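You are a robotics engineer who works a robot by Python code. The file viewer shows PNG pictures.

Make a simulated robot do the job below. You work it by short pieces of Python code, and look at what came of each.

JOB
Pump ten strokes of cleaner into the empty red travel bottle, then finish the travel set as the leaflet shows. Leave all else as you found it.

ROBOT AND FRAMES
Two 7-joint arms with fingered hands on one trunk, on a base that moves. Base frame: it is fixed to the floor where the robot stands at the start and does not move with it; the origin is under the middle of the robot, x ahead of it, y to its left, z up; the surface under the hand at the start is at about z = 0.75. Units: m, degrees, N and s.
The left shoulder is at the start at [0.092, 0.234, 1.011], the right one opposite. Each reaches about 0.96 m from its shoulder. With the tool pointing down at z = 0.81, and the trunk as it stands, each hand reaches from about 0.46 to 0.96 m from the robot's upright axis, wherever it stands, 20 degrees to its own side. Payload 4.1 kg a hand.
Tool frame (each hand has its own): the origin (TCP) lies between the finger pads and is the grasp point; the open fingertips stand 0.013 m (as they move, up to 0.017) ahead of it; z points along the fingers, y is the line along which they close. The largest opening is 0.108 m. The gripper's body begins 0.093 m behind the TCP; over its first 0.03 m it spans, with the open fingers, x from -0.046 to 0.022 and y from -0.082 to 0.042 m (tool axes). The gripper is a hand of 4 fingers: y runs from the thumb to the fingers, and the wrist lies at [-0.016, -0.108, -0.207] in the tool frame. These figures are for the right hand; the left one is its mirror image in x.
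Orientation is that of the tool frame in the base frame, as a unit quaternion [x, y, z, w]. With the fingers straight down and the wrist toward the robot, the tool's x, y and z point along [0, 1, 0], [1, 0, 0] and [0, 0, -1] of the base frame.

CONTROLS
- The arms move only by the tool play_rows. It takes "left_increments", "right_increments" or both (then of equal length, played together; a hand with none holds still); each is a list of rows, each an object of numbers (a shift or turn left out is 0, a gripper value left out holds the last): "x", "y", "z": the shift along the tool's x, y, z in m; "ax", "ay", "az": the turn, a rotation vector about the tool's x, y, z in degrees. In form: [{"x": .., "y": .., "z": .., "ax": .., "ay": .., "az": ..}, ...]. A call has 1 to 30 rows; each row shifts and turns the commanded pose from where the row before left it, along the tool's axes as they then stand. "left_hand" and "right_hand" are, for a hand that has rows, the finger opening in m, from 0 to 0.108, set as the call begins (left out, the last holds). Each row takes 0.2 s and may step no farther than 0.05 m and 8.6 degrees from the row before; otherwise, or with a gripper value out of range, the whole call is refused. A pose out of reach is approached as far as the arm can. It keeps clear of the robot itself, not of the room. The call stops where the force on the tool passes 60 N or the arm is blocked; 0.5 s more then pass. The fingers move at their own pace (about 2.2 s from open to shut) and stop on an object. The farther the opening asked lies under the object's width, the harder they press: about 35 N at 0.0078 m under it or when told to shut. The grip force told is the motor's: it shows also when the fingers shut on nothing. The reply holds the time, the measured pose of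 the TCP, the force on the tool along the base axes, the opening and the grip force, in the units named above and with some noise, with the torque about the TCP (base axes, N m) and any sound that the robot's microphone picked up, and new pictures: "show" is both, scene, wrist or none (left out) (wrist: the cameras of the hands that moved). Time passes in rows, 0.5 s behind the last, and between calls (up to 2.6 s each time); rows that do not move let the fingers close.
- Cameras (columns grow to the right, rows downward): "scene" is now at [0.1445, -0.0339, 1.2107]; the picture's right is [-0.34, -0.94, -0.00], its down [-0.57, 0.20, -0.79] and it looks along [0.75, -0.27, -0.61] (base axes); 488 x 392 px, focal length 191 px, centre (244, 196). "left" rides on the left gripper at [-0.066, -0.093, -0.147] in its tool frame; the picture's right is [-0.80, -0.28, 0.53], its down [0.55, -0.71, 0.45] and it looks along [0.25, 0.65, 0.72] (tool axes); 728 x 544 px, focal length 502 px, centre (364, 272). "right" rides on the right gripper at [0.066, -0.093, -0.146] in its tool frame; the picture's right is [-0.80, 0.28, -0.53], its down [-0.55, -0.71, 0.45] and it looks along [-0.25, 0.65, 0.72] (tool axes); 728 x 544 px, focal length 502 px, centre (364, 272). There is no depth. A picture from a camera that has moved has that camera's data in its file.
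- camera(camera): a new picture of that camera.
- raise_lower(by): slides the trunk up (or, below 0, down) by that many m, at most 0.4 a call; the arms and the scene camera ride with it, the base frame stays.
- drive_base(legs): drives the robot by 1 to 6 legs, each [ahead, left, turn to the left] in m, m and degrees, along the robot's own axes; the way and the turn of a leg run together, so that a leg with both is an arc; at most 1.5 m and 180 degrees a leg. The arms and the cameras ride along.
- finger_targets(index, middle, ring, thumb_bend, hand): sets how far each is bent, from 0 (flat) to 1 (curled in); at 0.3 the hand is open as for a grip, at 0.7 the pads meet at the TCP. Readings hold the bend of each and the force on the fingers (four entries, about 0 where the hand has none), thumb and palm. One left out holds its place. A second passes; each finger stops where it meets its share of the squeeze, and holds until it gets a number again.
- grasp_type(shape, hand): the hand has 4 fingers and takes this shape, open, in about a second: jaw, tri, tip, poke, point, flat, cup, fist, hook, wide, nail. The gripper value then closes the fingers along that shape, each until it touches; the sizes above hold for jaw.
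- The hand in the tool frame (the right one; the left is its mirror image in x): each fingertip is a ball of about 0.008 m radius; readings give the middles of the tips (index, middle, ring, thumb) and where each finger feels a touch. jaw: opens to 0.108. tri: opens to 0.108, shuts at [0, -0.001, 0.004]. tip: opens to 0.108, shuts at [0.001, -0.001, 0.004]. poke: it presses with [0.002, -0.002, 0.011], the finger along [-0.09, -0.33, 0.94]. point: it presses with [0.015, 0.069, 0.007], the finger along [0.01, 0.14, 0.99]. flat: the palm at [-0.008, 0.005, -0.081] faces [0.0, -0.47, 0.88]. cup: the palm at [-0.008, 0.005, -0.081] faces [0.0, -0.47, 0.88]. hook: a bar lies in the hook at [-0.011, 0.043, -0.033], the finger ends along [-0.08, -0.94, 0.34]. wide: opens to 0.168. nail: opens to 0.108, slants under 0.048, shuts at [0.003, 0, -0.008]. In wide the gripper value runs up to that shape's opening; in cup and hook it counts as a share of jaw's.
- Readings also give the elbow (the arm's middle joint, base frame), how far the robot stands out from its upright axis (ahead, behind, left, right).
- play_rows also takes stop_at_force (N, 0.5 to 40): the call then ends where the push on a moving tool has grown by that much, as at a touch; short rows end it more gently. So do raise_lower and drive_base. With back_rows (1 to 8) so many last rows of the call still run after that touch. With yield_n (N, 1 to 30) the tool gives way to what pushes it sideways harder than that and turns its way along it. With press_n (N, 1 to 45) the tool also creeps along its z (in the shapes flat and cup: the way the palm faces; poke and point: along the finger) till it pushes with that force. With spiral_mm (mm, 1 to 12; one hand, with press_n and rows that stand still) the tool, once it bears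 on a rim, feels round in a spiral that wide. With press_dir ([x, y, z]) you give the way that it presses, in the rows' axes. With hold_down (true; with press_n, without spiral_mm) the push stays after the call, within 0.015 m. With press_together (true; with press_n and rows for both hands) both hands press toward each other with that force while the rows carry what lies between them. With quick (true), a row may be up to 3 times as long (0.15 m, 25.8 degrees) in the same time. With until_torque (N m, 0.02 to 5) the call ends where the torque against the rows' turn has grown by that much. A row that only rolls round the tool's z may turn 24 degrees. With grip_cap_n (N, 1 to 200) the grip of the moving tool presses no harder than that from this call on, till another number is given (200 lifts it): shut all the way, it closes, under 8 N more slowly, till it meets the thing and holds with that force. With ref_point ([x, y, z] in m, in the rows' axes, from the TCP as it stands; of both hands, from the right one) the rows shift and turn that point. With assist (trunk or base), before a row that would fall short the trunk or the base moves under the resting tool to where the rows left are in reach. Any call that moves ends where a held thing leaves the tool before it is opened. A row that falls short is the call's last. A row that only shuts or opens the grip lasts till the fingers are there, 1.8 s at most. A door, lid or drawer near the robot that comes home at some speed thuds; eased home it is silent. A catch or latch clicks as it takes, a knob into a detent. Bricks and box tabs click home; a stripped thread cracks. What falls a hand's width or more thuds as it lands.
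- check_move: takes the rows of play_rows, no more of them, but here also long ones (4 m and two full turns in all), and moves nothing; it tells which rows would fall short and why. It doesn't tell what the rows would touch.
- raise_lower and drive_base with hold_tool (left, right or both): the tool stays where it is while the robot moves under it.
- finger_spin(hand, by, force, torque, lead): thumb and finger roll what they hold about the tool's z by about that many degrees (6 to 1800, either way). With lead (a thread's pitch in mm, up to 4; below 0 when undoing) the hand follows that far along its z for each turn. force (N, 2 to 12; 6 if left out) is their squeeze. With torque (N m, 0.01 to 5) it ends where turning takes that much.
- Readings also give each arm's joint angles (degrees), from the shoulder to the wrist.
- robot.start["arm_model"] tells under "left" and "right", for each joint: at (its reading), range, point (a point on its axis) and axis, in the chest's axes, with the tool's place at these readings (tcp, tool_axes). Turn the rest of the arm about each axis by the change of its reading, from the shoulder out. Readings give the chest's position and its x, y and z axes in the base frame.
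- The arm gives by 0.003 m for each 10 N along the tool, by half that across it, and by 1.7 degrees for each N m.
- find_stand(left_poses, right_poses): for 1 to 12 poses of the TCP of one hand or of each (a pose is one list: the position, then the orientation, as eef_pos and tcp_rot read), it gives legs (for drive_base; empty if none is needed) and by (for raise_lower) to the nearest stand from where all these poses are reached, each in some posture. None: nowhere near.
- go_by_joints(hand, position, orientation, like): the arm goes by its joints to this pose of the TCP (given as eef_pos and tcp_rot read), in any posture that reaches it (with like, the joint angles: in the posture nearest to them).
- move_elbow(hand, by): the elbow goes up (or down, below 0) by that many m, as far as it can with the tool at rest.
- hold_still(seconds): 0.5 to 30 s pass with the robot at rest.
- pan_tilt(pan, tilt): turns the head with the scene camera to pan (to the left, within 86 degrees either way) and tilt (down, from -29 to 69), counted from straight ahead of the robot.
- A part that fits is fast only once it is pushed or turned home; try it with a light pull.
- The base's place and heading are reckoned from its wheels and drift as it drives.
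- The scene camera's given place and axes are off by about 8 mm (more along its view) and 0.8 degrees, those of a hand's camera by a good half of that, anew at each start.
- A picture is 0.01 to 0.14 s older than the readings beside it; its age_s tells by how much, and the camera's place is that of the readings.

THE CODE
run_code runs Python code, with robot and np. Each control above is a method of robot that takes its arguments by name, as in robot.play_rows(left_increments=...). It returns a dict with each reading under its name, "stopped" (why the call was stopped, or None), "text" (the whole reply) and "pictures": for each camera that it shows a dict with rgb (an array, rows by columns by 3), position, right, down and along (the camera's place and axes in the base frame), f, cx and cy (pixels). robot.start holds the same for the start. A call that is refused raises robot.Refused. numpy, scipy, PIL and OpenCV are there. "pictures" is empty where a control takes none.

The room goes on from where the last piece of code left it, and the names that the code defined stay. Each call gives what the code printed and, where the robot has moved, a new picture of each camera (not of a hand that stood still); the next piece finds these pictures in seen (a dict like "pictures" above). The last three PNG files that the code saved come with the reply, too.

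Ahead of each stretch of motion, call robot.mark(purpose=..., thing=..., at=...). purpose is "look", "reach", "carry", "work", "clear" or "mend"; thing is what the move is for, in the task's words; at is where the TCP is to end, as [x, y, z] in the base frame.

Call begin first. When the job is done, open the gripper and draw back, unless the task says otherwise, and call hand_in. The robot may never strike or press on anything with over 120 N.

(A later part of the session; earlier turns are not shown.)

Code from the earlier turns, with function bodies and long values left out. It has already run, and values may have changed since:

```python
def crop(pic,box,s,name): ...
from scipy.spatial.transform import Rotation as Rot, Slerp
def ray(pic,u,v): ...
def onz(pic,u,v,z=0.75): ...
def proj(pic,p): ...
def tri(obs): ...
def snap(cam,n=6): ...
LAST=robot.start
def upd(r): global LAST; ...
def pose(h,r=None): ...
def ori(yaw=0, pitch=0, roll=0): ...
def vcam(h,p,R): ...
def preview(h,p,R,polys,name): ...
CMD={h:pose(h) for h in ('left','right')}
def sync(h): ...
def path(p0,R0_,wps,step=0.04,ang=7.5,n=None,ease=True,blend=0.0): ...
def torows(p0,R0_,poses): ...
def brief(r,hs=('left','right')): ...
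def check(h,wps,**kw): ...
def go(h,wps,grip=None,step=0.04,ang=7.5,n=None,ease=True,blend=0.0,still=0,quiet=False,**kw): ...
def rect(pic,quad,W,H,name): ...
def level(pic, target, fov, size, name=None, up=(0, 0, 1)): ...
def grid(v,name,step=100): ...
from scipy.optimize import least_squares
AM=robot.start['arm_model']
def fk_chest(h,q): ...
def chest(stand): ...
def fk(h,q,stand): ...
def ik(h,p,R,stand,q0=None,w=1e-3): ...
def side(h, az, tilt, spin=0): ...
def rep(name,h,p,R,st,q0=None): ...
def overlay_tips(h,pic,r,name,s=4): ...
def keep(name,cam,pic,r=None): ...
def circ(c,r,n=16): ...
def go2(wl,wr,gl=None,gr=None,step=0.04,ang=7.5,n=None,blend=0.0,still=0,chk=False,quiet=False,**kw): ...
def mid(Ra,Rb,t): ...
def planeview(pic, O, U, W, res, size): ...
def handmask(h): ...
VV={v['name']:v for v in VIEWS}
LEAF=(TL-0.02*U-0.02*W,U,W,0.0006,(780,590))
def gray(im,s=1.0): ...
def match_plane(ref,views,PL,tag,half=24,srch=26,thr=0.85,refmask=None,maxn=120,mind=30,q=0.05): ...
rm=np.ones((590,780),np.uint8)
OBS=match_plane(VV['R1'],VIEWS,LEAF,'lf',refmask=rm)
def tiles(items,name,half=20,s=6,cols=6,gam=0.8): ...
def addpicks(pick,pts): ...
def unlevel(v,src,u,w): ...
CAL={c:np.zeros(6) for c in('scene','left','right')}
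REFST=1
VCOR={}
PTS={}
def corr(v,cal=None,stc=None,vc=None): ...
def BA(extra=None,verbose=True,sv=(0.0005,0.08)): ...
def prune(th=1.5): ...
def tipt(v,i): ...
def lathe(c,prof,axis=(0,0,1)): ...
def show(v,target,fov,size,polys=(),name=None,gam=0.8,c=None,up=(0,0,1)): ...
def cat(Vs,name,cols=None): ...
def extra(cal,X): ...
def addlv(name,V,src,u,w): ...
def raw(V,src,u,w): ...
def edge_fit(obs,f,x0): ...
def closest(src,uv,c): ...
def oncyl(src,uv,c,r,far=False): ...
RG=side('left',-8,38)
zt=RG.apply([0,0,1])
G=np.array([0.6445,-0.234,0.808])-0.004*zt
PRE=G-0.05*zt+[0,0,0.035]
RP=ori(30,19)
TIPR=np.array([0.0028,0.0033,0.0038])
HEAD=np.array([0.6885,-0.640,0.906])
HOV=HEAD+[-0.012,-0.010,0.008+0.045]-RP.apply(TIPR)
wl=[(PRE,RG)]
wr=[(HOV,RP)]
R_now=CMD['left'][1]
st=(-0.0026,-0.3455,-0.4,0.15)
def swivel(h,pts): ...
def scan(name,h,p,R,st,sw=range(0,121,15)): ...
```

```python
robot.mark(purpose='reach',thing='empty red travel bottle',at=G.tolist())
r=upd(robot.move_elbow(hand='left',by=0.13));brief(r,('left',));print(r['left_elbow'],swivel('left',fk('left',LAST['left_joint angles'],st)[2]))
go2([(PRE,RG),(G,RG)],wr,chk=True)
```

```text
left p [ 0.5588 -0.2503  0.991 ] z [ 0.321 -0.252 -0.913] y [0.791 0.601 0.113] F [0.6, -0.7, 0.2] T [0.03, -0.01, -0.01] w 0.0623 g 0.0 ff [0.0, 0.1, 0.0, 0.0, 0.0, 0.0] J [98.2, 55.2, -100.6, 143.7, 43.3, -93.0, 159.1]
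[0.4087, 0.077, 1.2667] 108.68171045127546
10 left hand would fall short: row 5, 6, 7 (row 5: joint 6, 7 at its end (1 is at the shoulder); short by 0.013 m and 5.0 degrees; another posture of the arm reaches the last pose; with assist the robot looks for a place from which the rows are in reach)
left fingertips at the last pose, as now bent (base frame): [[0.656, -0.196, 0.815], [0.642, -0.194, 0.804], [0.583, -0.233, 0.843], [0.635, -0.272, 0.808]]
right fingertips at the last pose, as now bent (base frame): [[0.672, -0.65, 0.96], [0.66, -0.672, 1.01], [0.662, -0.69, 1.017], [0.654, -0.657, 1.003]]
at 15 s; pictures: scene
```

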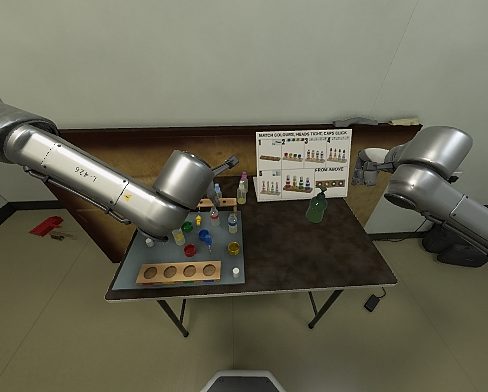

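```python
def scan(name,h,p,R,st,sw=range(0,121,15),q0=(20,0,-30,100,-40,-90,110.)):
    rg=np.array(AM[h]['range'],float);q=np.array(q0,float);out=[]
    for t in sw:
        def f(q):
            a,A,pts=fk(h,q,st);return np.r_[(a-p)*10,Rot.from_matrix(A@R.as_matrix().T).as_rotvec()*2,(swivel(h,pts)-t)/50]
        s=least_squares(f,q,x_scale=50,max_nfev=40);q=s.x.copy()
        mg=np.minimum(q-rg[:,0],rg[:,1]-q);out.append(f'{t}:{mg.min():.0f}(j{mg.argmin()+1})' if s.cost<1e-6 else f'{t}:x')
    print(f'{name:12s}',' '.join(out))
for dz in (0.2,0.25,0.32):
    st=(-0.0026,-0.3455,-0.4,dz);print(dz)
    for az,th in((-12,40),(-15,42)):
        scan(f'pre{az},{th}','left',PRE,side('left',az,th),st,range(0,91,15));scan(f'g{az},{th}','left',G,side('left',az,th),st,range(0,91,15))
    scan('fill-145','left',np.array([0.735,-0.607,0.85]),side('left',-145,5),st,range(30,121,30))
    scan('fill-120','left',np.array([0.735,-0.607,0.85]),side('left',-120,5),st,range(30,121,30))
```

```text
0.2
pre-12,40    0:16(j6) 15:7(j6) 30:-0(j6) 45:-5(j6) 60:-6(j6) 75:-6(j7) 90:-20(j7)
g-12,40      0:17(j2) 15:18(j6) 30:12(j6) 45:7(j6) 60:6(j6) 75:-6(j7) 90:-18(j7)
pre-15,42    0:17(j2) 15:11(j6) 30:4(j6) 45:-1(j6) 60:-3(j6) 75:-4(j7) 90:-18(j7)
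g-15,42      0:18(j2) 15:22(j6) 30:16(j6) 45:11(j6) 60:9(j7) 75:-4(j7) 90:-17(j7)
fill-145     30:x 60:x 90:x 120:x
fill-120     30:10(j2) 60:15(j2) 90:18(j2) 120:17(j2)
0.25
pre-12,40    0:18(j2) 15:13(j6) 30:6(j6) 45:1(j6) 60:-1(j6) 75:-7(j7) 90:-21(j7)
g-12,40      0:18(j2) 15:24(j6) 30:18(j6) 45:13(j6) 60:5(j7) 75:-7(j7) 90:-19(j7)
pre-15,42    0:19(j2) 15:17(j6) 30:10(j6) 45:5(j6) 60:3(j6) 75:-6(j7) 90:-19(j7)
g-15,42      0:19(j2) 15:28(j2) 30:22(j6) 45:17(j6) 60:6(j7) 75:-6(j7) 90:-19(j7)
fill-145     30:x 60:x 90:x 120:x
fill-120     30:7(j2) 60:8(j2) 90:9(j2) 120:9(j2)
0.32
pre-12,40    0:19(j2) 15:22(j6) 30:15(j6) 45:10(j6) 60:3(j7) 75:-10(j7) 90:-22(j7)
g-12,40      0:18(j2) 15:27(j2) 30:22(j7) 45:12(j7) 60:1(j7) 75:-10(j7) 90:-21(j7)
pre-15,42    0:20(j2) 15:26(j6) 30:19(j6) 45:14(j6) 60:5(j7) 75:-9(j7) 90:-21(j7)
g-15,42      0:19(j2) 15:28(j2) 30:22(j7) 45:12(j7) 60:1(j7) 75:-10(j7) 90:-21(j7)
fill-145     30:x 60:x 90:x 120:x
fill-120     30:x 60:x 90:x 120:x
at 15 s; pictures: none, as the robot has not moved
```

```python
r=upd(robot.raise_lower(by=0.11,hold_tool='left'));brief(r);print(r['left_elbow'],r['chest position']);sync('right')
RG=side('left',-13,40); zt=RG.apply([0,0,1])
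G=np.array([0.6445,-0.234,0.808])-0.004*zt
PRE=G-0.05*zt+[0,0,0.025]
check('left',[(PRE,RG),(G,RG)],ang=6,step=0.03)
```

```text
left p [ 0.5598 -0.2505  0.9891] z [ 0.32  -0.251 -0.914] y [0.792 0.601 0.112] F [0.3, 0.0, 1.1] T [0.02, 0.02, 0.0] w 0.0623 g 0.0 ff [0.1, 0.0, 0.0, 0.1, 0.1, 0.0] J [87.0, 48.6, -110.3, 137.8, 26.9, -92.8, 164.6]
right p [ 0.6003 -0.6783  1.1113] z [ 0.209 -0.019 -0.978] y [ 0.974 -0.085  0.21 ] F [0.7, 0.9, -0.6] T [0.01, 0.02, 0.0] w 0.0 g 0.1 ff [0.1, 0.0, 0.1, 0.1, 0.0, 0.0] J [32.1, 64.1, -21.3, 134.2, 38.2, -88.9, 59.7]
[0.4338, 0.0606, 1.2978] [0.0032, -0.3466, 1.253]
11 every row is in reach
left fingertips at the last pose, as now bent (base frame): [[0.66, -0.198, 0.815], [0.646, -0.195, 0.803], [0.582, -0.228, 0.841], [0.632, -0.271, 0.807]]
at 17 s; pictures: scene, right
```

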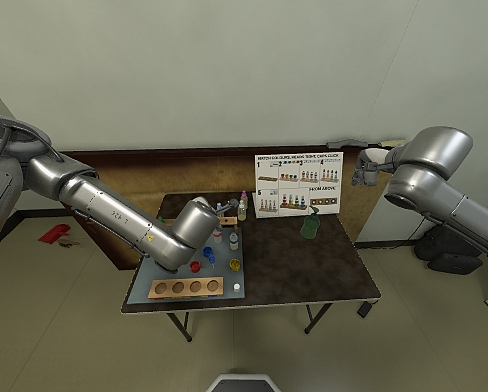

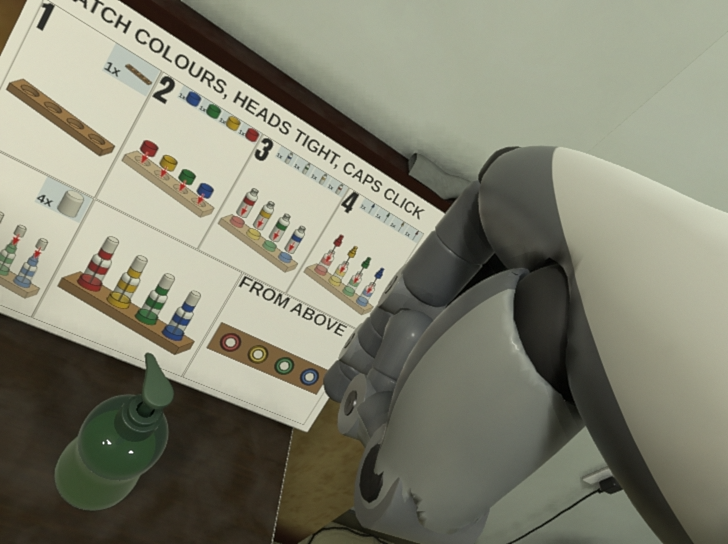

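```python
def kp(name,cam,n=3):
    d=keep(name,cam,snap(cam,n));d['st']=REFST;VV[name]=d
    if cam!='scene': d['mask']=handmask(cam)
    return d
kp('R5','right')
r=go('left',[(PRE,RG)],grip=0.052,ang=6,step=0.03)
print(r['left_fingertips'],r['left_elbow'])
kp('L5','left');kp('S5','scene')
BOT=[(0,0.0158),(0.042,0.016),(0.058,0.016),(0.084,0.009)]
show(VV['L5'],[0.6445,-0.234,0.81],40,900,lathe([0.6445,-0.234,0.761],BOT)+lathe([0.609,-0.305,0.761],BOT),'a.png')
```

```text
left p [ 0.6115 -0.2261  0.8756] z [ 0.627 -0.144 -0.766] y [0.228 0.974 0.003] F [-0.4, 0.3, -0.3] T [0.01, 0.02, 0.0] w 0.0512 g 0.1 ff [0.0, 0.0, 0.1, 0.0, 0.0, 0.0] J [46.4, 32.0, -80.2, 110.9, 4.9, -112.6, 172.3]
   left joints allow a turn about the tool's z of : [220.0, -10.0]
   err mm [0.8 0.1 1.2] deg [ 0.14 -0.06 -0.15]
[[-0.0089, 0.0341, 0.0039], [0.0079, 0.0342, 0.0042], [0.0275, -0.0072, -0.0606], [0.0032, -0.0333, 0.0032]] [0.359, 0.0302, 1.0323]
at 19 s; pictures: scene, left, a.png
```

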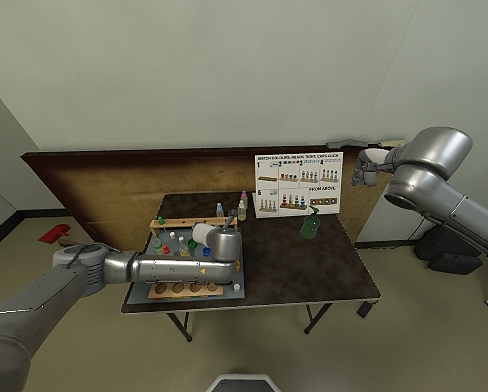

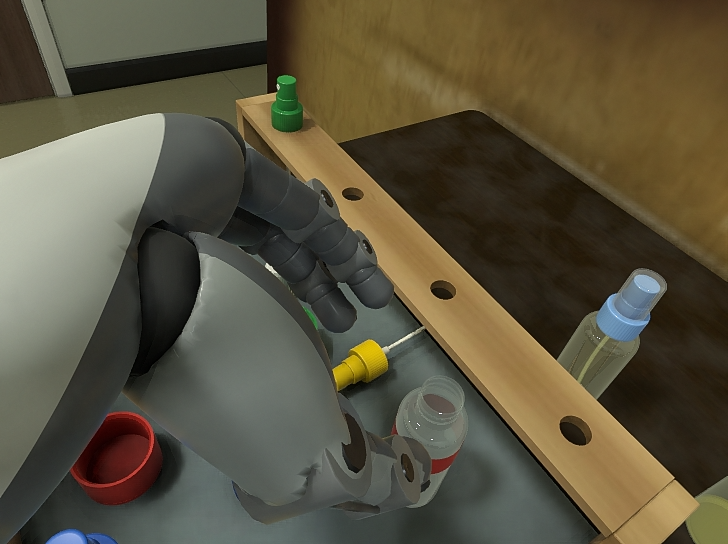

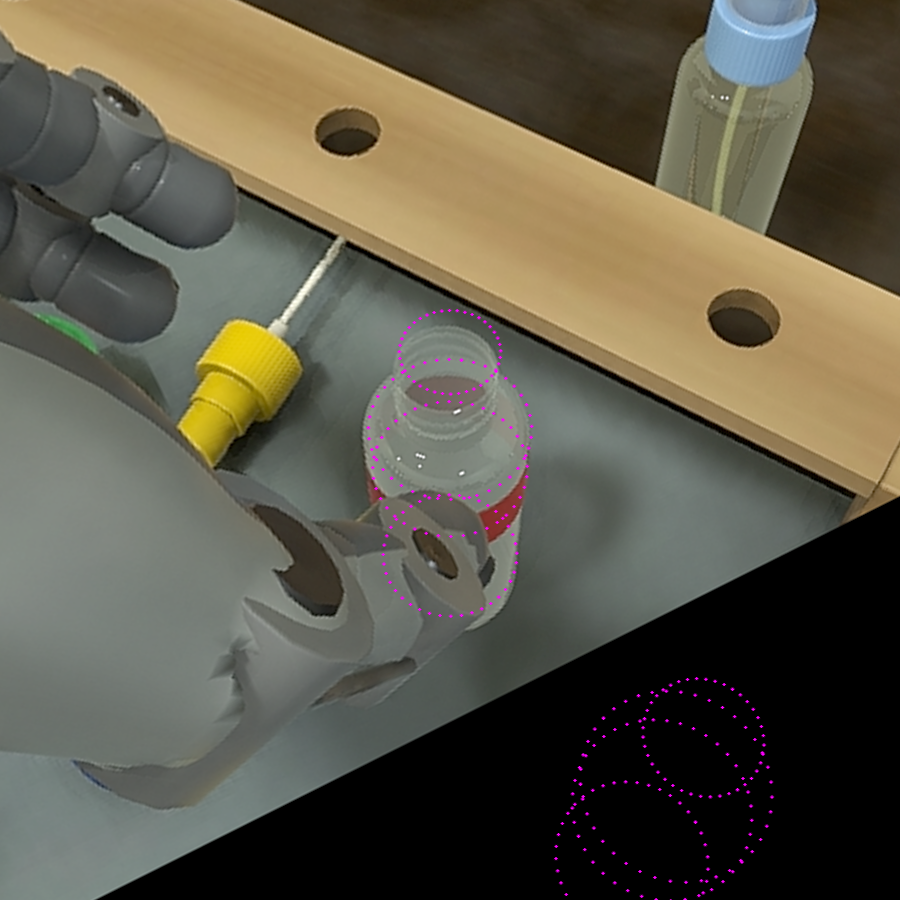

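```python
def pt(names,views,name='a.png',half=24,s=5,cols=6):
    items=[]
    for v in views:
        for k in names:
            c=corr(VV[v]);uv=proj(c,PTS[k])
            if (PTS[k]-c['position'])@c['along']>0 and 5<uv[0]<VV[v]['rgb'].shape[1]-5 and 5<uv[1]<VV[v]['rgb'].shape[0]-5: items.append((k+' '+v,VV[v],uv))
    return tiles(items,name,half,s,cols)
pick=pt(['rack2','rack3','rack4','lblue','grnhead','rackc','redtop'],['L5'],half=30,s=5,cols=4)
new=match_plane(VV['R1'],[VV[n] for n in('R1','R5','S5')],LEAF,'lf',refmask=rm)
for k,o in new.items():
    if k in OBS: OBS[k].update(o)
```

```text
R5 62; S5 75;
at 19 s; pictures: a.png
```

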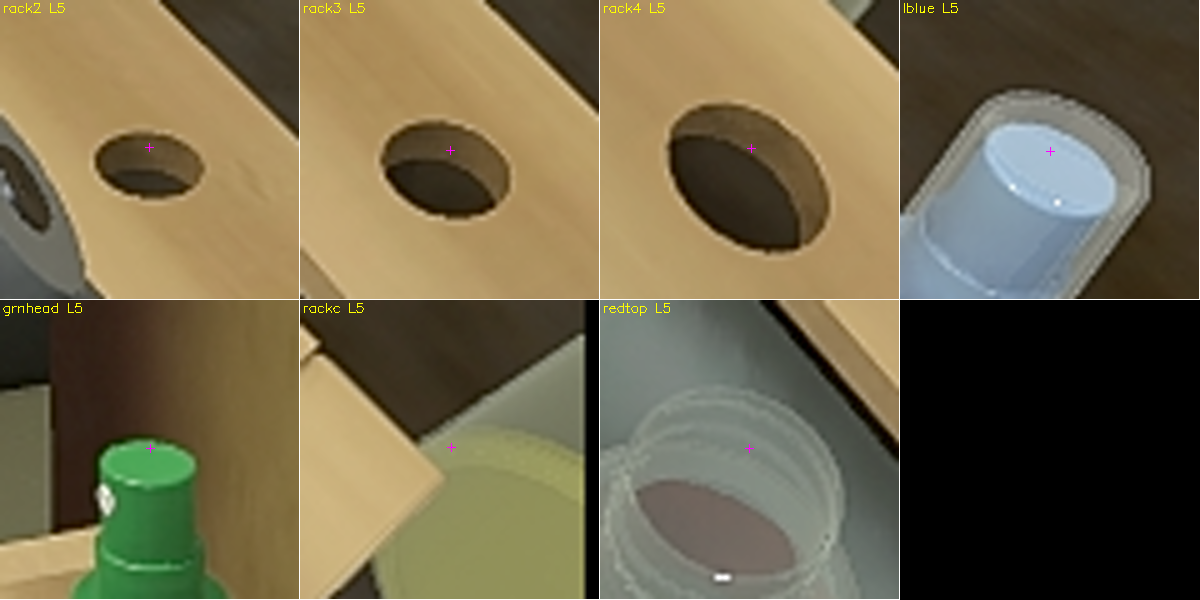

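```python
addpicks(pick,[(149,165),(446,170),(749,178),(1050,169),(147,464),(446,477),(735,483)])
BA(extra,verbose=False);prune(1.0);sd=BA(extra);print(extra(CAL,None).round(1)*3)
def listpts():
    for k in PTS:
        if not k[:2] in('lf','tb','hd'):print(k,PTS[k],(sd[k]*1000).round(1) if k in sd else '')
listpts()
c=PTS['redtop'].copy();c[2]-=0.084
cat([show(VV['L5'],c+[0,0,0.045],28,700,lathe(c,BOT)),show(VV['L4'],c+[0,0,0.045],16,700,lathe(c,BOT))],'a.png')
```

```text
scene [-1.34 -0.65  4.46  0.53  0.06 -0.37] +- [1.87 1.8  1.34 0.14 0.14 0.1 ]
left [-4.04  1.45  4.04 -0.36 -0.25 -0.05] +- [0.77 0.8  1.3  0.15 0.14 0.11]
right [ 5.81 -4.29 -1.47  0.18 -0.48 -0.43] +- [0.74 0.82 1.34 0.14 0.12 0.09]
stand 0 [-2.1  -6.76 -0.  ]
pruned 2
scene [-1.3  -0.6   4.47  0.54  0.05 -0.38] +- [1.87 1.8  1.34 0.14 0.14 0.1 ]
left [-4.04  1.45  4.05 -0.35 -0.25 -0.05] +- [0.77 0.8  1.3  0.15 0.14 0.11]
right [ 5.8  -4.28 -1.46  0.18 -0.48 -0.43] +- [0.74 0.82 1.34 0.14 0.12 0.09]
stand 0 [-2.1  -6.74 -0.01]
L0 3 rms 0.04 [-0.12  0.07  0.05 -0.01 -0.02  0.  ]
L2 15 rms 0.08 [ 0.16 -0.46 -0.27  0.07  0.03 -0.03]
L3 20 rms 0.14 [ 0.28  0.2   0.16 -0.03  0.05  0.01]
L4 8 rms 0.31 [-0.1   0.34 -0.04 -0.06 -0.04 -0.01]
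L5 7 rms 0.26 [ 0.12 -0.62  0.2   0.05  0.    0.02]
R0 26 rms 0.14 [-0.12  0.19 -0.08 -0.02 -0.    0.01]
R1 80 rms 0.06 [ 0.14  0.06  0.26  0.01  0.02 -0.02]
R2 5 rms 0.05 [-0.1   0.12 -0.03 -0.02 -0.02 -0.02]
R3 6 rms 0.04 [-0.21  0.01 -0.13  0.01 -0.07 -0.02]
R4 57 rms 0.07 [ 0.   -0.24  0.63 -0.    0.02  0.03]
R5 57 rms 0.08 [ 0.28  0.06 -0.66  0.    0.01 -0.  ]
S0 52 rms 0.08 [-0.04 -0.03 -0.05  0.01 -0.    0.  ]
S1 89 rms 0.09 [-0.02 -0.02  0.07  0.01 -0.    0.  ]
S2 96 rms 0.08 [ 0.13 -0.04 -0.13  0.03  0.04  0.01]
S3 71 rms 0.1 [ 0.03  0.13  0.18 -0.06 -0.01 -0.  ]
S4 75 rms 0.1 [-0.05 -0.02 -0.03  0.01 -0.01 -0.02]
S5 55 rms 0.09 [-0.06 -0.04 -0.03  0.02 -0.02  0.  ]
[ 1.2 -0.6  2.7 -3.3 -0.9 -1.2  2.7  0.   0.9 -2.4 -5.7  5.1 -4.5  4.8]
rack4 [ 0.6878 -0.2714  0.8381] [1.2 0.8 1.8]
rack3 [ 0.6827 -0.1818  0.8382] [1.3 1.1 1.9]
rack2 [ 0.6775 -0.0928  0.8387] [1.  1.3 1.7]
matBR [ 0.7153 -0.3349  0.7597] [1.4 0.8 2.4]
pink [ 0.8527 -0.3478  0.8612] [1.8 0.8 1.9]
white [ 0.7828 -0.3371  0.8615] [1.5 0.7 1.8]
lblue [ 0.7649 -0.2351  0.8591] [1.4 1.  1.7]
rackc [ 0.7099 -0.3169  0.838 ] [1.2 0.7 1.8]
cap1 [ 0.6571 -0.0369  0.786 ] [1.2 1.4 2.2]
grnhead [ 0.6728 -0.003   0.8714] [1.1 1.4 1.7]
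redhead [ 0.5434 -0.0609  0.8626] [2.2 1.6 2.3]
bluehead [ 0.5045 -0.2346  0.8632] [2.  1.2 2.4]
cap2 [ 0.6327 -0.0824  0.7864] [3.  1.6 3. ]
cap3 [ 0.5443 -0.0128  0.7848] [2.3 1.8 2.8]
cap4 [ 0.4344 -0.323   0.7865] [1.8 1.3 2.9]
hred [ 0.4287 -0.0609  0.7804] [1.8 1.6 2.7]
hyel [ 0.4314 -0.1207  0.7815] [1.7 1.5 2.7]
hgrn [ 0.4345 -0.1801  0.7812] [1.7 1.3 2.8]
hblu [ 0.438  -0.2397  0.7808] [1.8 1.3 2.8]
cred [ 0.5123 -0.1631  0.7855] [2.2 1.3 2.8]
cblu [ 0.576  -0.2007  0.7853] [2.6 1.3 2.9]
cyel [ 0.5191 -0.3124  0.7864] [2.3 1.3 2.9]
matFR [ 0.4089 -0.3516  0.7593] [1.7 1.4 3.1]
dcollar [ 0.6886 -0.6401  0.877 ] [1.6 0.8 1.8]
dtip [ 0.7158 -0.6209  0.8988] [1.7 0.7 1.7]
redtop [ 0.6405 -0.2361  0.8492] [1.9 1.3 3.3]
at 19 s; pictures: a.png
```

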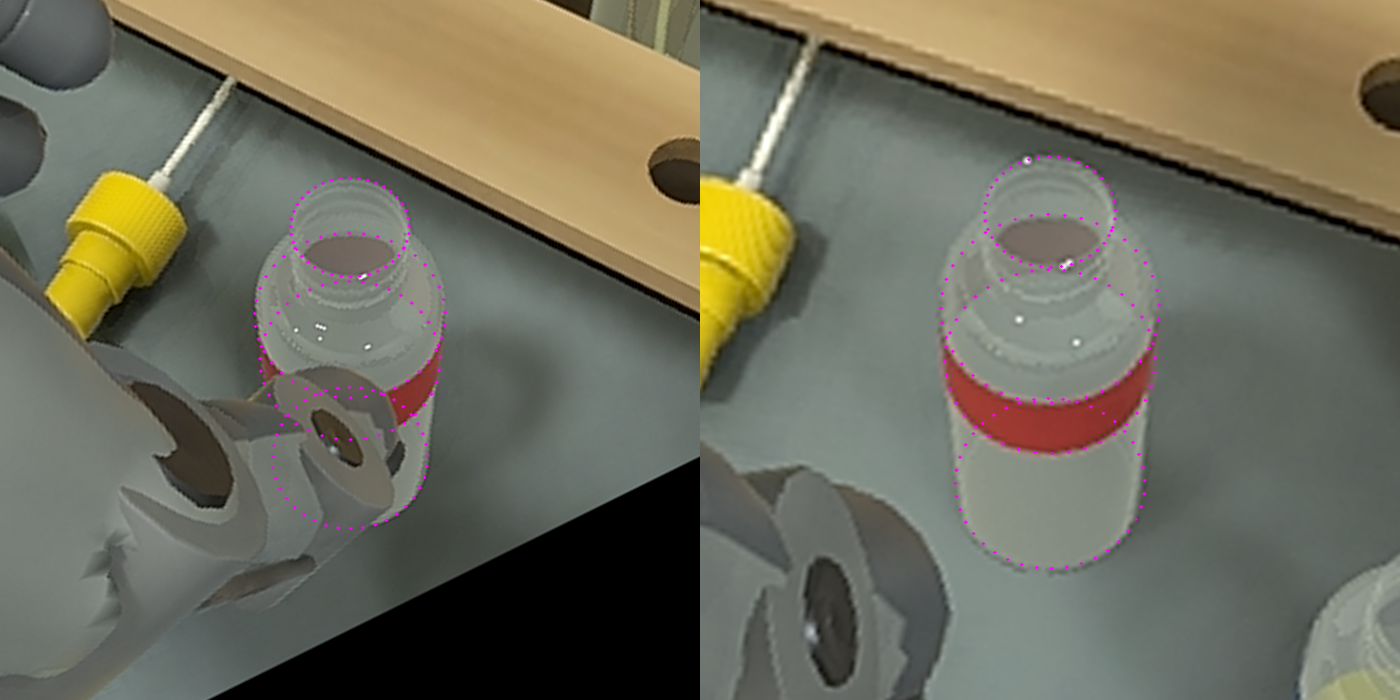

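```python
def vp(h,r=None):
    # corrected camera from the present readings
    pass
BC=np.array([0.6415,-0.2355,0.809])
G=BC-RG.apply([0.001,0,0.0035])
r=go('left',[(G-0.025*zt,RG),(G,RG)],step=0.02,blend=0.5,stop_at_force=6)
print(r['left_fingertips'],r['left_elbow'])
kp('L6','left')
show(VV['L6'],BC,45,900,lathe([0.6415,-0.2355,0.763],BOT),'a.png');
```

```text
left p [ 0.6393 -0.2347  0.8144] z [ 0.628 -0.145 -0.765] y [0.227 0.974 0.003] F [0.3, 0.0, 0.1] T [-0.04, 0.02, -0.01] w 0.0512 g 0.1 ff [0.0, 0.1, 0.1, 0.0, 0.0, 0.0] J [37.0, 24.2, -71.5, 95.2, -7.1, -102.0, 162.9]
   left joints allow a turn about the tool's z of : [220.0, -70.0]
   err mm [-0.8  0.5  2.1] deg [ 0.12 -0.17 -0.15]
[[-0.0089, 0.0341, 0.0039], [0.0079, 0.0342, 0.0042], [0.0275, -0.0072, -0.0606], [0.0032, -0.0333, 0.0032]] [0.322, -0.0021, 0.9757]
at 23 s; pictures: scene, left, a.png
```

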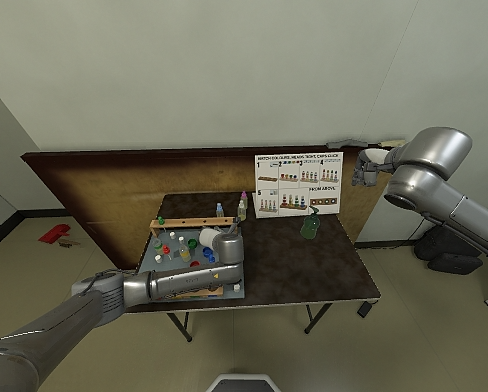

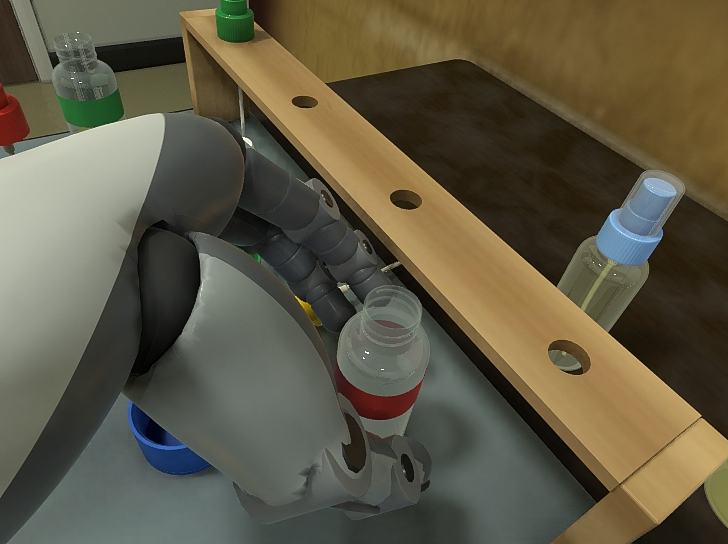

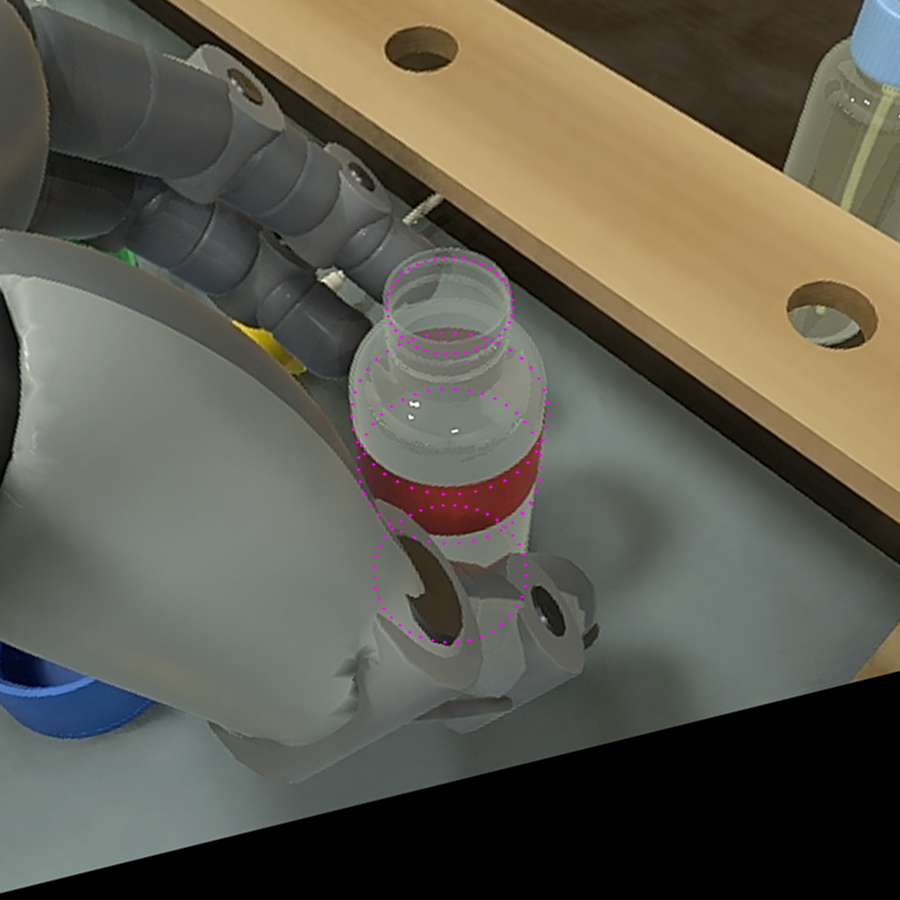

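```python
def grip(h,w,cap=None,n=1,**kw):
    a={h+'_increments':[dict(x=0.)]*n,h+'_hand':w}
    if cap: a['grip_cap_n']=cap
    r=upd(robot.play_rows(**a,**kw));brief(r,(h,));print('   tips',r[h+'_fingertips']);return r
r=grip('left',0.0,cap=10,n=2)
kp('L7','left')
show(VV['L7'],BC,45,900,lathe([0.6415,-0.2355,0.763],BOT),'a.png');
```

```text
left p [ 0.6393 -0.2347  0.814 ] z [ 0.628 -0.145 -0.765] y [0.227 0.974 0.003] F [-0.5, 0.3, 0.1] T [0.0, 0.05, 0.01] w 0.0257 g 10.6 ff [4.7, 3.6, 0.0, 0.1, 8.4, 0.0] J [37.0, 24.2, -71.6, 95.1, -7.1, -101.9, 163.0]
   left_mean force : [0.03, 0.13, 0.15]
   left_touch : [[-0.0082, 0.0119, 0.0034], [0.007, 0.0151, 0.0067], None, [0.0, -0.0155, 0.0031]]
   right_mean force : [-0.1, -0.29, -0.06]
   left joints allow a turn about the tool's z of : [220.0, -70.0]
   tips [[-0.0105, 0.0176, 0.0044], [0.009, 0.0203, 0.0042], [0.0268, -0.0069, -0.0648], [0.0011, -0.0221, 0.0027]]
at 25 s; pictures: scene, left, a.png
```

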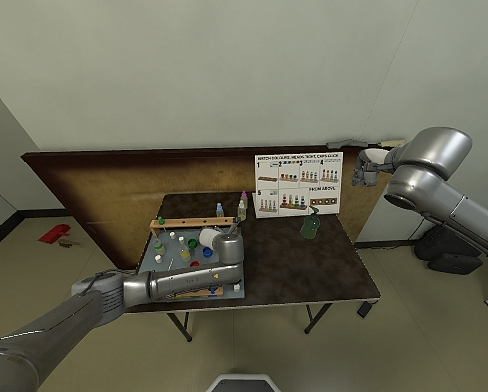

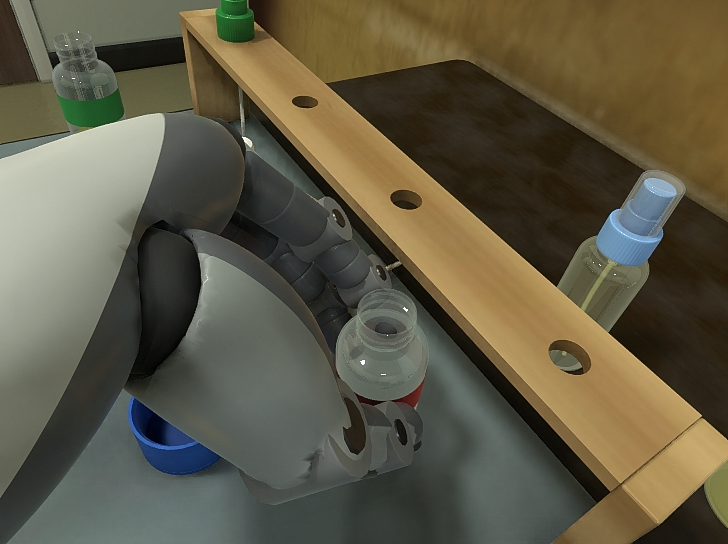

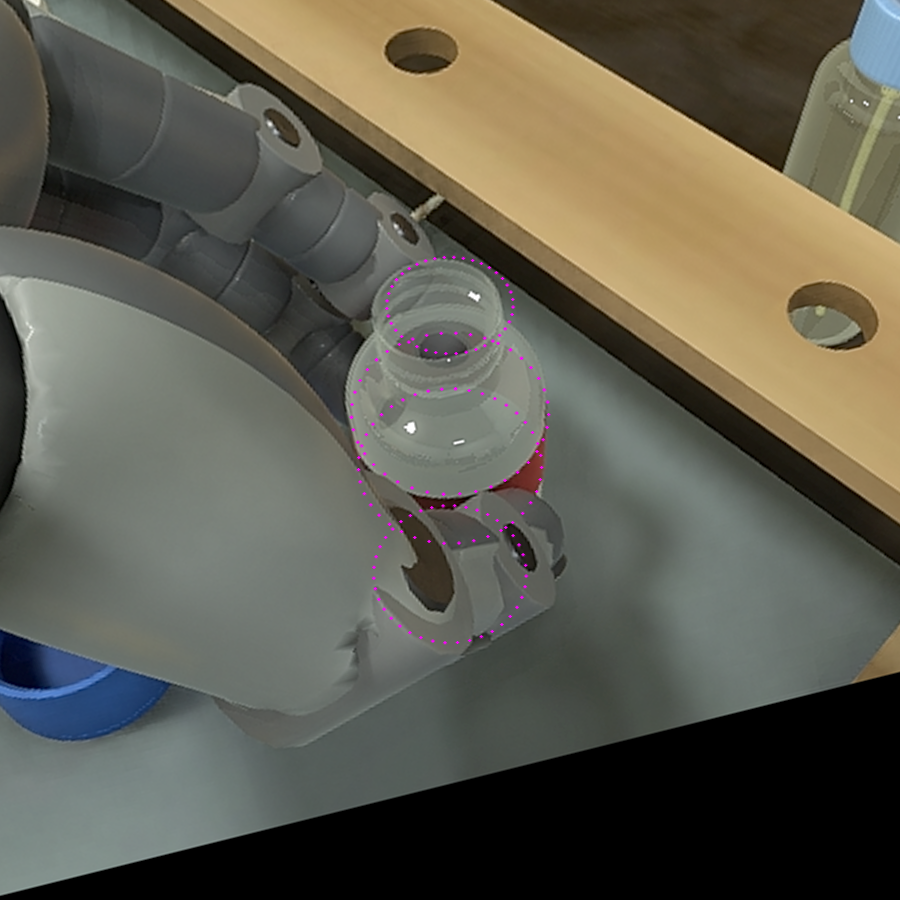

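```python
pg,Rg=CMD['left']
wps=[(pg+[-0.008,0,0.035],Rg),(pg+[-0.015,-0.005,0.10],side('left',-28,40)),([0.63,-0.36,0.99],side('left',-65,35)),([0.68,-0.50,1.02],side('left',-110,22))]
check('left',wps,blend=1.0)
```

```text
16 every row is in reach
left fingertips at the last pose, as now bent (base frame): [[0.692, -0.516, 1.022], [0.7, -0.5, 1.015], [0.689, -0.451, 1.073], [0.658, -0.492, 1.018]]
at 25 s; pictures: scene
```

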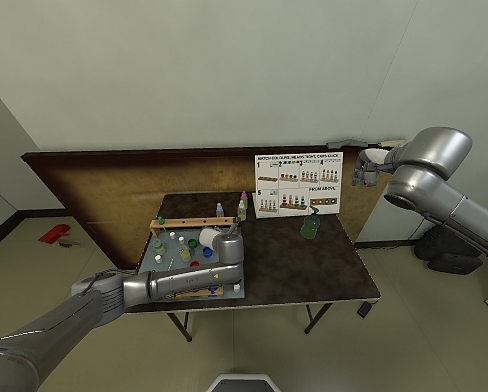

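```python
robot.mark(purpose='carry',thing='empty red travel bottle to the spout',at=[0.68,-0.50,0.90])
r=go('left',wps,blend=1.0)
r=upd(robot.raise_lower(by=-0.12));sync('left');sync('right');brief(r);print(r['left_fingertips'],r.get('left_touch'),r['chest position'])
kp('L8','left');kp('R8','right');kp('S8','scene')
```

```text
left p [ 0.6797 -0.4999  1.0209] z [-0.125 -0.353 -0.927] y [ 0.938 -0.346  0.005] F [0.6, -0.5, 0.5] T [0.02, 0.01, -0.01] w 0.0241 g 9.9 ff [5.1, 4.0, 0.1, 0.0, 9.1, 0.1] J [70.8, 23.0, -65.7, 92.1, 48.6, -59.6, 72.3]
   left_touch : [[-0.0081, 0.0127, 0.0028], [0.0071, 0.0151, 0.0064], None, [0.0008, -0.0164, 0.0025]]
   left joints allow a turn about the tool's z of : [100.0, -100.0]
   err mm [-0.3  0.1  0.9] deg [-0.07 -0.28 -0.27]
left p [ 0.6781 -0.4991  0.9008] z [-0.125 -0.355 -0.926] y [ 0.939 -0.344  0.005] F [0.4, 0.1, 0.0] T [-0.01, 0.01, -0.01] w 0.0241 g 10.3 ff [5.1, 3.9, 0.0, 0.1, 9.1, 0.1] J [70.7, 23.0, -65.8, 92.0, 48.3, -59.4, 72.5]
right p [ 0.5995 -0.6779  0.9939] z [ 0.21  -0.02  -0.977] y [ 0.974 -0.084  0.211] F [0.3, -0.2, -0.1] T [-0.02, 0.02, 0.01] w 0.0 g 0.1 ff [0.1, 0.0, 0.0, 0.0, 0.0, 0.0] J [32.0, 64.0, -21.5, 134.4, 37.9, -88.9, 59.8]
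   left_touch : [[-0.0079, 0.0139, 0.0028], [0.0064, 0.0149, 0.0064], None, [0.0005, -0.0156, 0.0026]]
[[-0.0105, 0.0176, 0.0044], [0.009, 0.0203, 0.0042], [0.0276, -0.0053, -0.0713], [0.0011, -0.0221, 0.0027]] [[-0.0079, 0.0139, 0.0028], [0.0064, 0.0149, 0.0064], None, [0.0005, -0.0156, 0.0026]] [0.0011, -0.3468, 1.136]
at 30 s; pictures: scene, right, left
```

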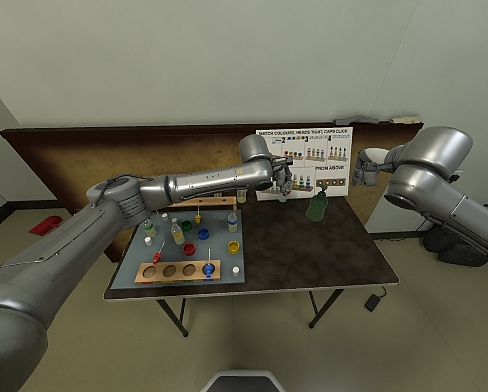

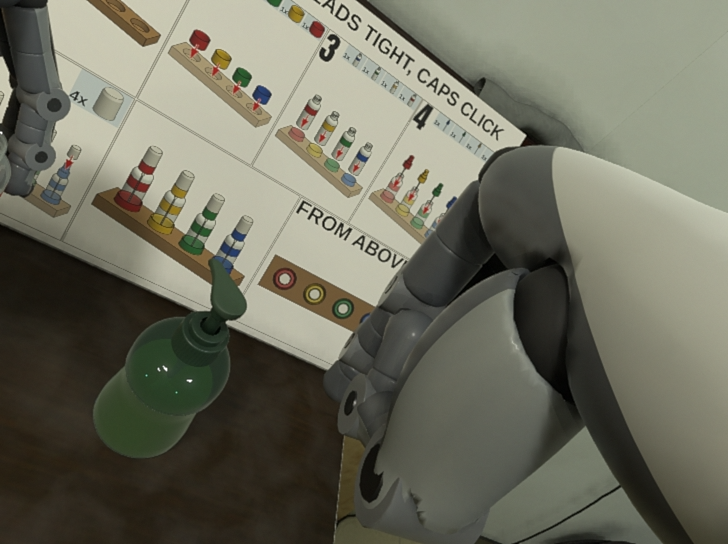

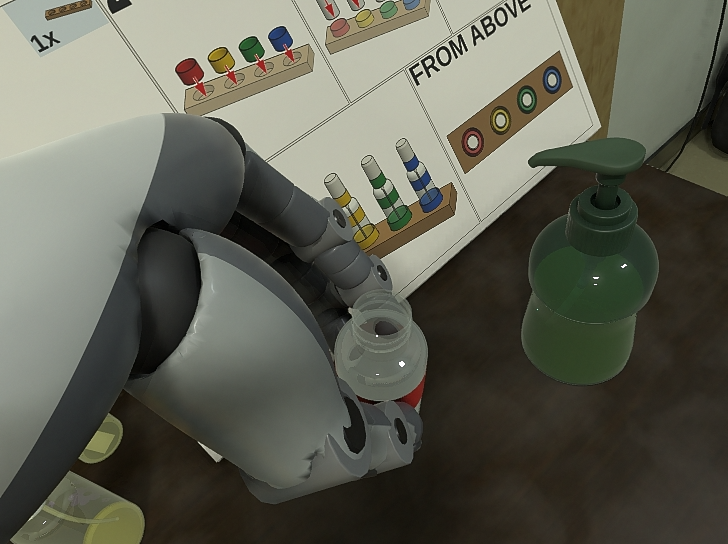

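```python
cat([show(VV['S8'],[0.54,-0.16,0.78],38,1100)],'a.png')
cat([show(VV[n],[0.53,-0.13,0.80],70,500) for n in('L5','L6','L7')],'b.png')
pick=pt(['dcollar','dtip'],['L8','R8','R5'],'c.png',half=30,s=5,cols=4)
```

```text
at 30 s; pictures: a.png, b.png, c.png
```

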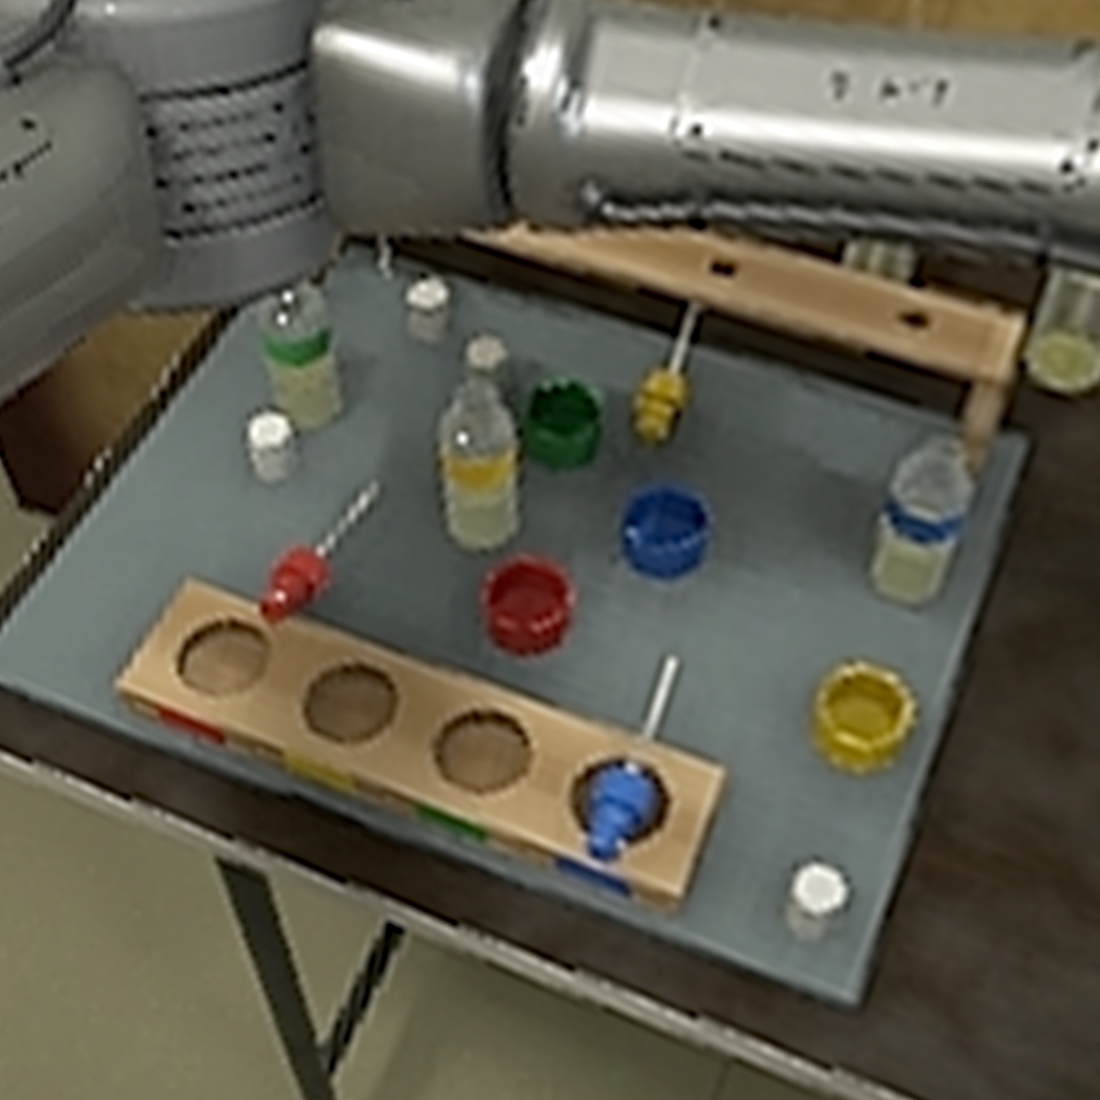

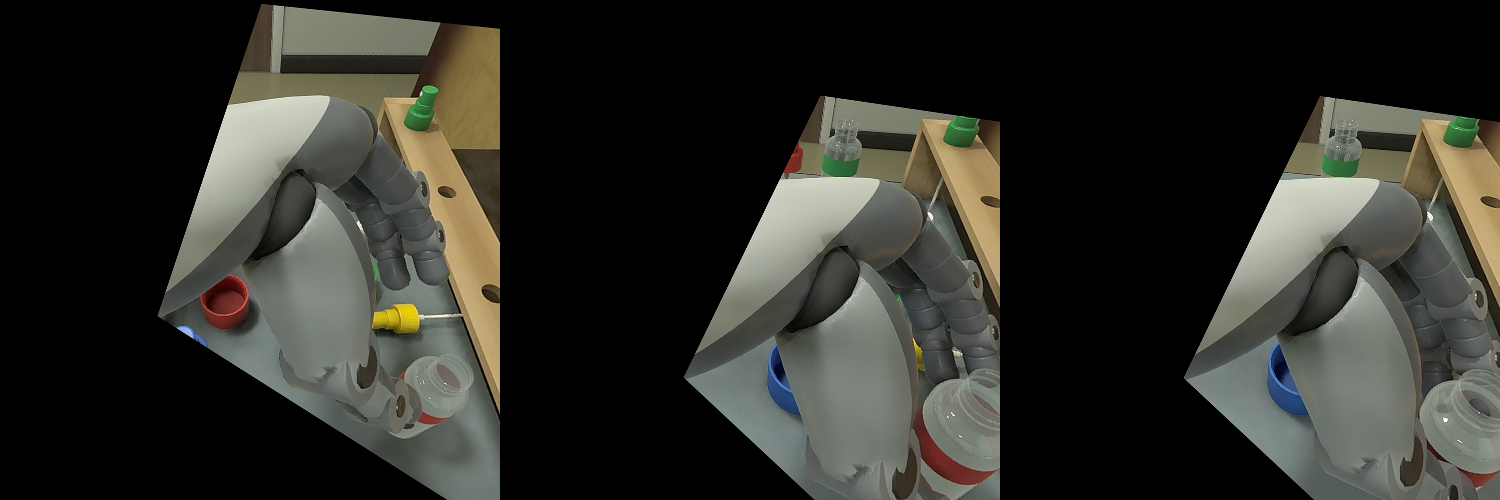

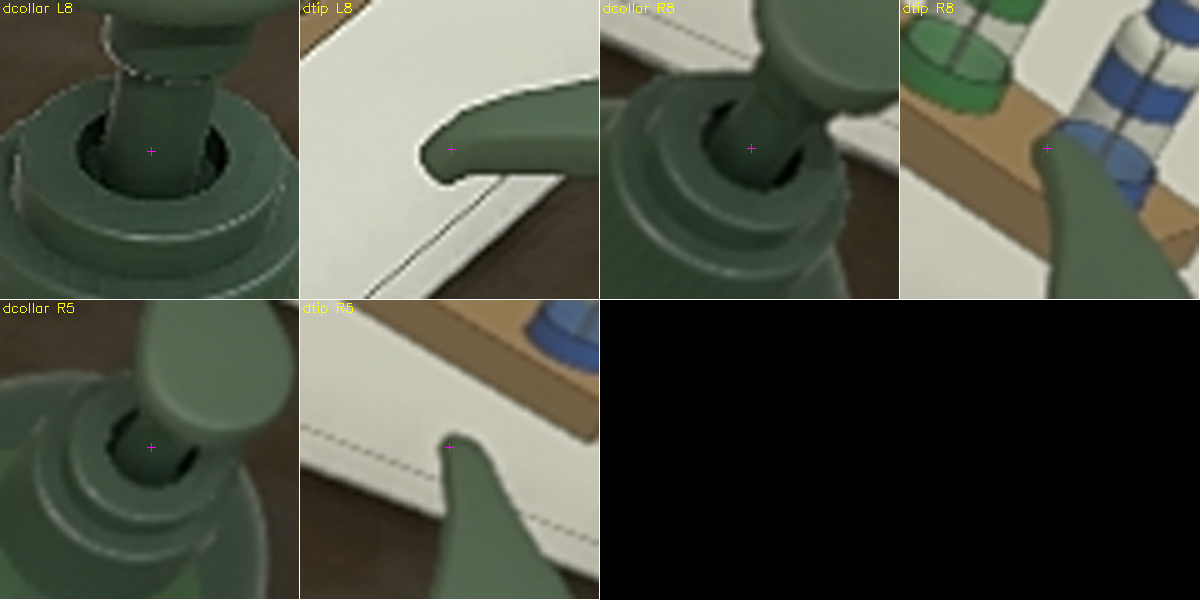

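```python
addpicks(pick,[(153,154),(753,144),(153,447)])
def addleaf(names):
    new=match_plane(VV['R1'],[VV[n] for n in ['R1','R4']+list(names)],LEAF,'lf',refmask=rm)
    for k,o in new.items():
        if k in OBS: OBS[k].update({n:o[n] for n in names if n in o})
addleaf(['L8','R8'])
BA(extra,verbose=False);prune(1.0);sd=BA(extra,verbose=False);print(PTS['dcollar'],sd['dcollar'],VCOR['L8']*[1e3,1e3,1e3,57,57,57])
T=[show(VV[n],[0.703,-0.63,0.893],f,700) for n,f in(('L8',18),('R8',16),('R1',10),('R5',12))];cat(T,'a.png',2)
p8,R8_=VV['L8']['tool']
Tb=show(VV['L8'],p8+R8_.apply([-0.012,0,-0.012]),24,900,name='b.png',up=R8_.apply(Rg.inv().apply([0,0,1])))
```

```text
R4 56; L8 11; R8 48; 
scene [-1.03 -0.79  4.51  0.51  0.03 -0.36] +- [1.8  1.76 1.26 0.13 0.13 0.09]
left [-3.96  1.54  4.14 -0.32 -0.26 -0.04] +- [0.69 0.68 1.09 0.13 0.13 0.09]
right [ 5.96 -4.2  -1.03  0.16 -0.51 -0.42] +- [0.69 0.78 1.09 0.12 0.11 0.08]
stand 0 [-2.12 -6.59 -0.  ]
pruned 0
scene [-1.03 -0.79  4.51  0.51  0.03 -0.36] +- [1.8  1.76 1.26 0.13 0.13 0.09]
left [-3.96  1.54  4.14 -0.32 -0.26 -0.04] +- [0.69 0.68 1.09 0.13 0.13 0.09]
right [ 5.96 -4.2  -1.03  0.16 -0.51 -0.42] +- [0.69 0.78 1.09 0.12 0.11 0.08]
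stand 0 [-2.12 -6.59 -0.  ]
[ 0.6886 -0.6402  0.8772] [0.0011 0.0006 0.0013] [-0.0672 -0.173  -0.1986  0.0455  0.0017  0.0095]
at 30 s; pictures: a.png, b.png
```

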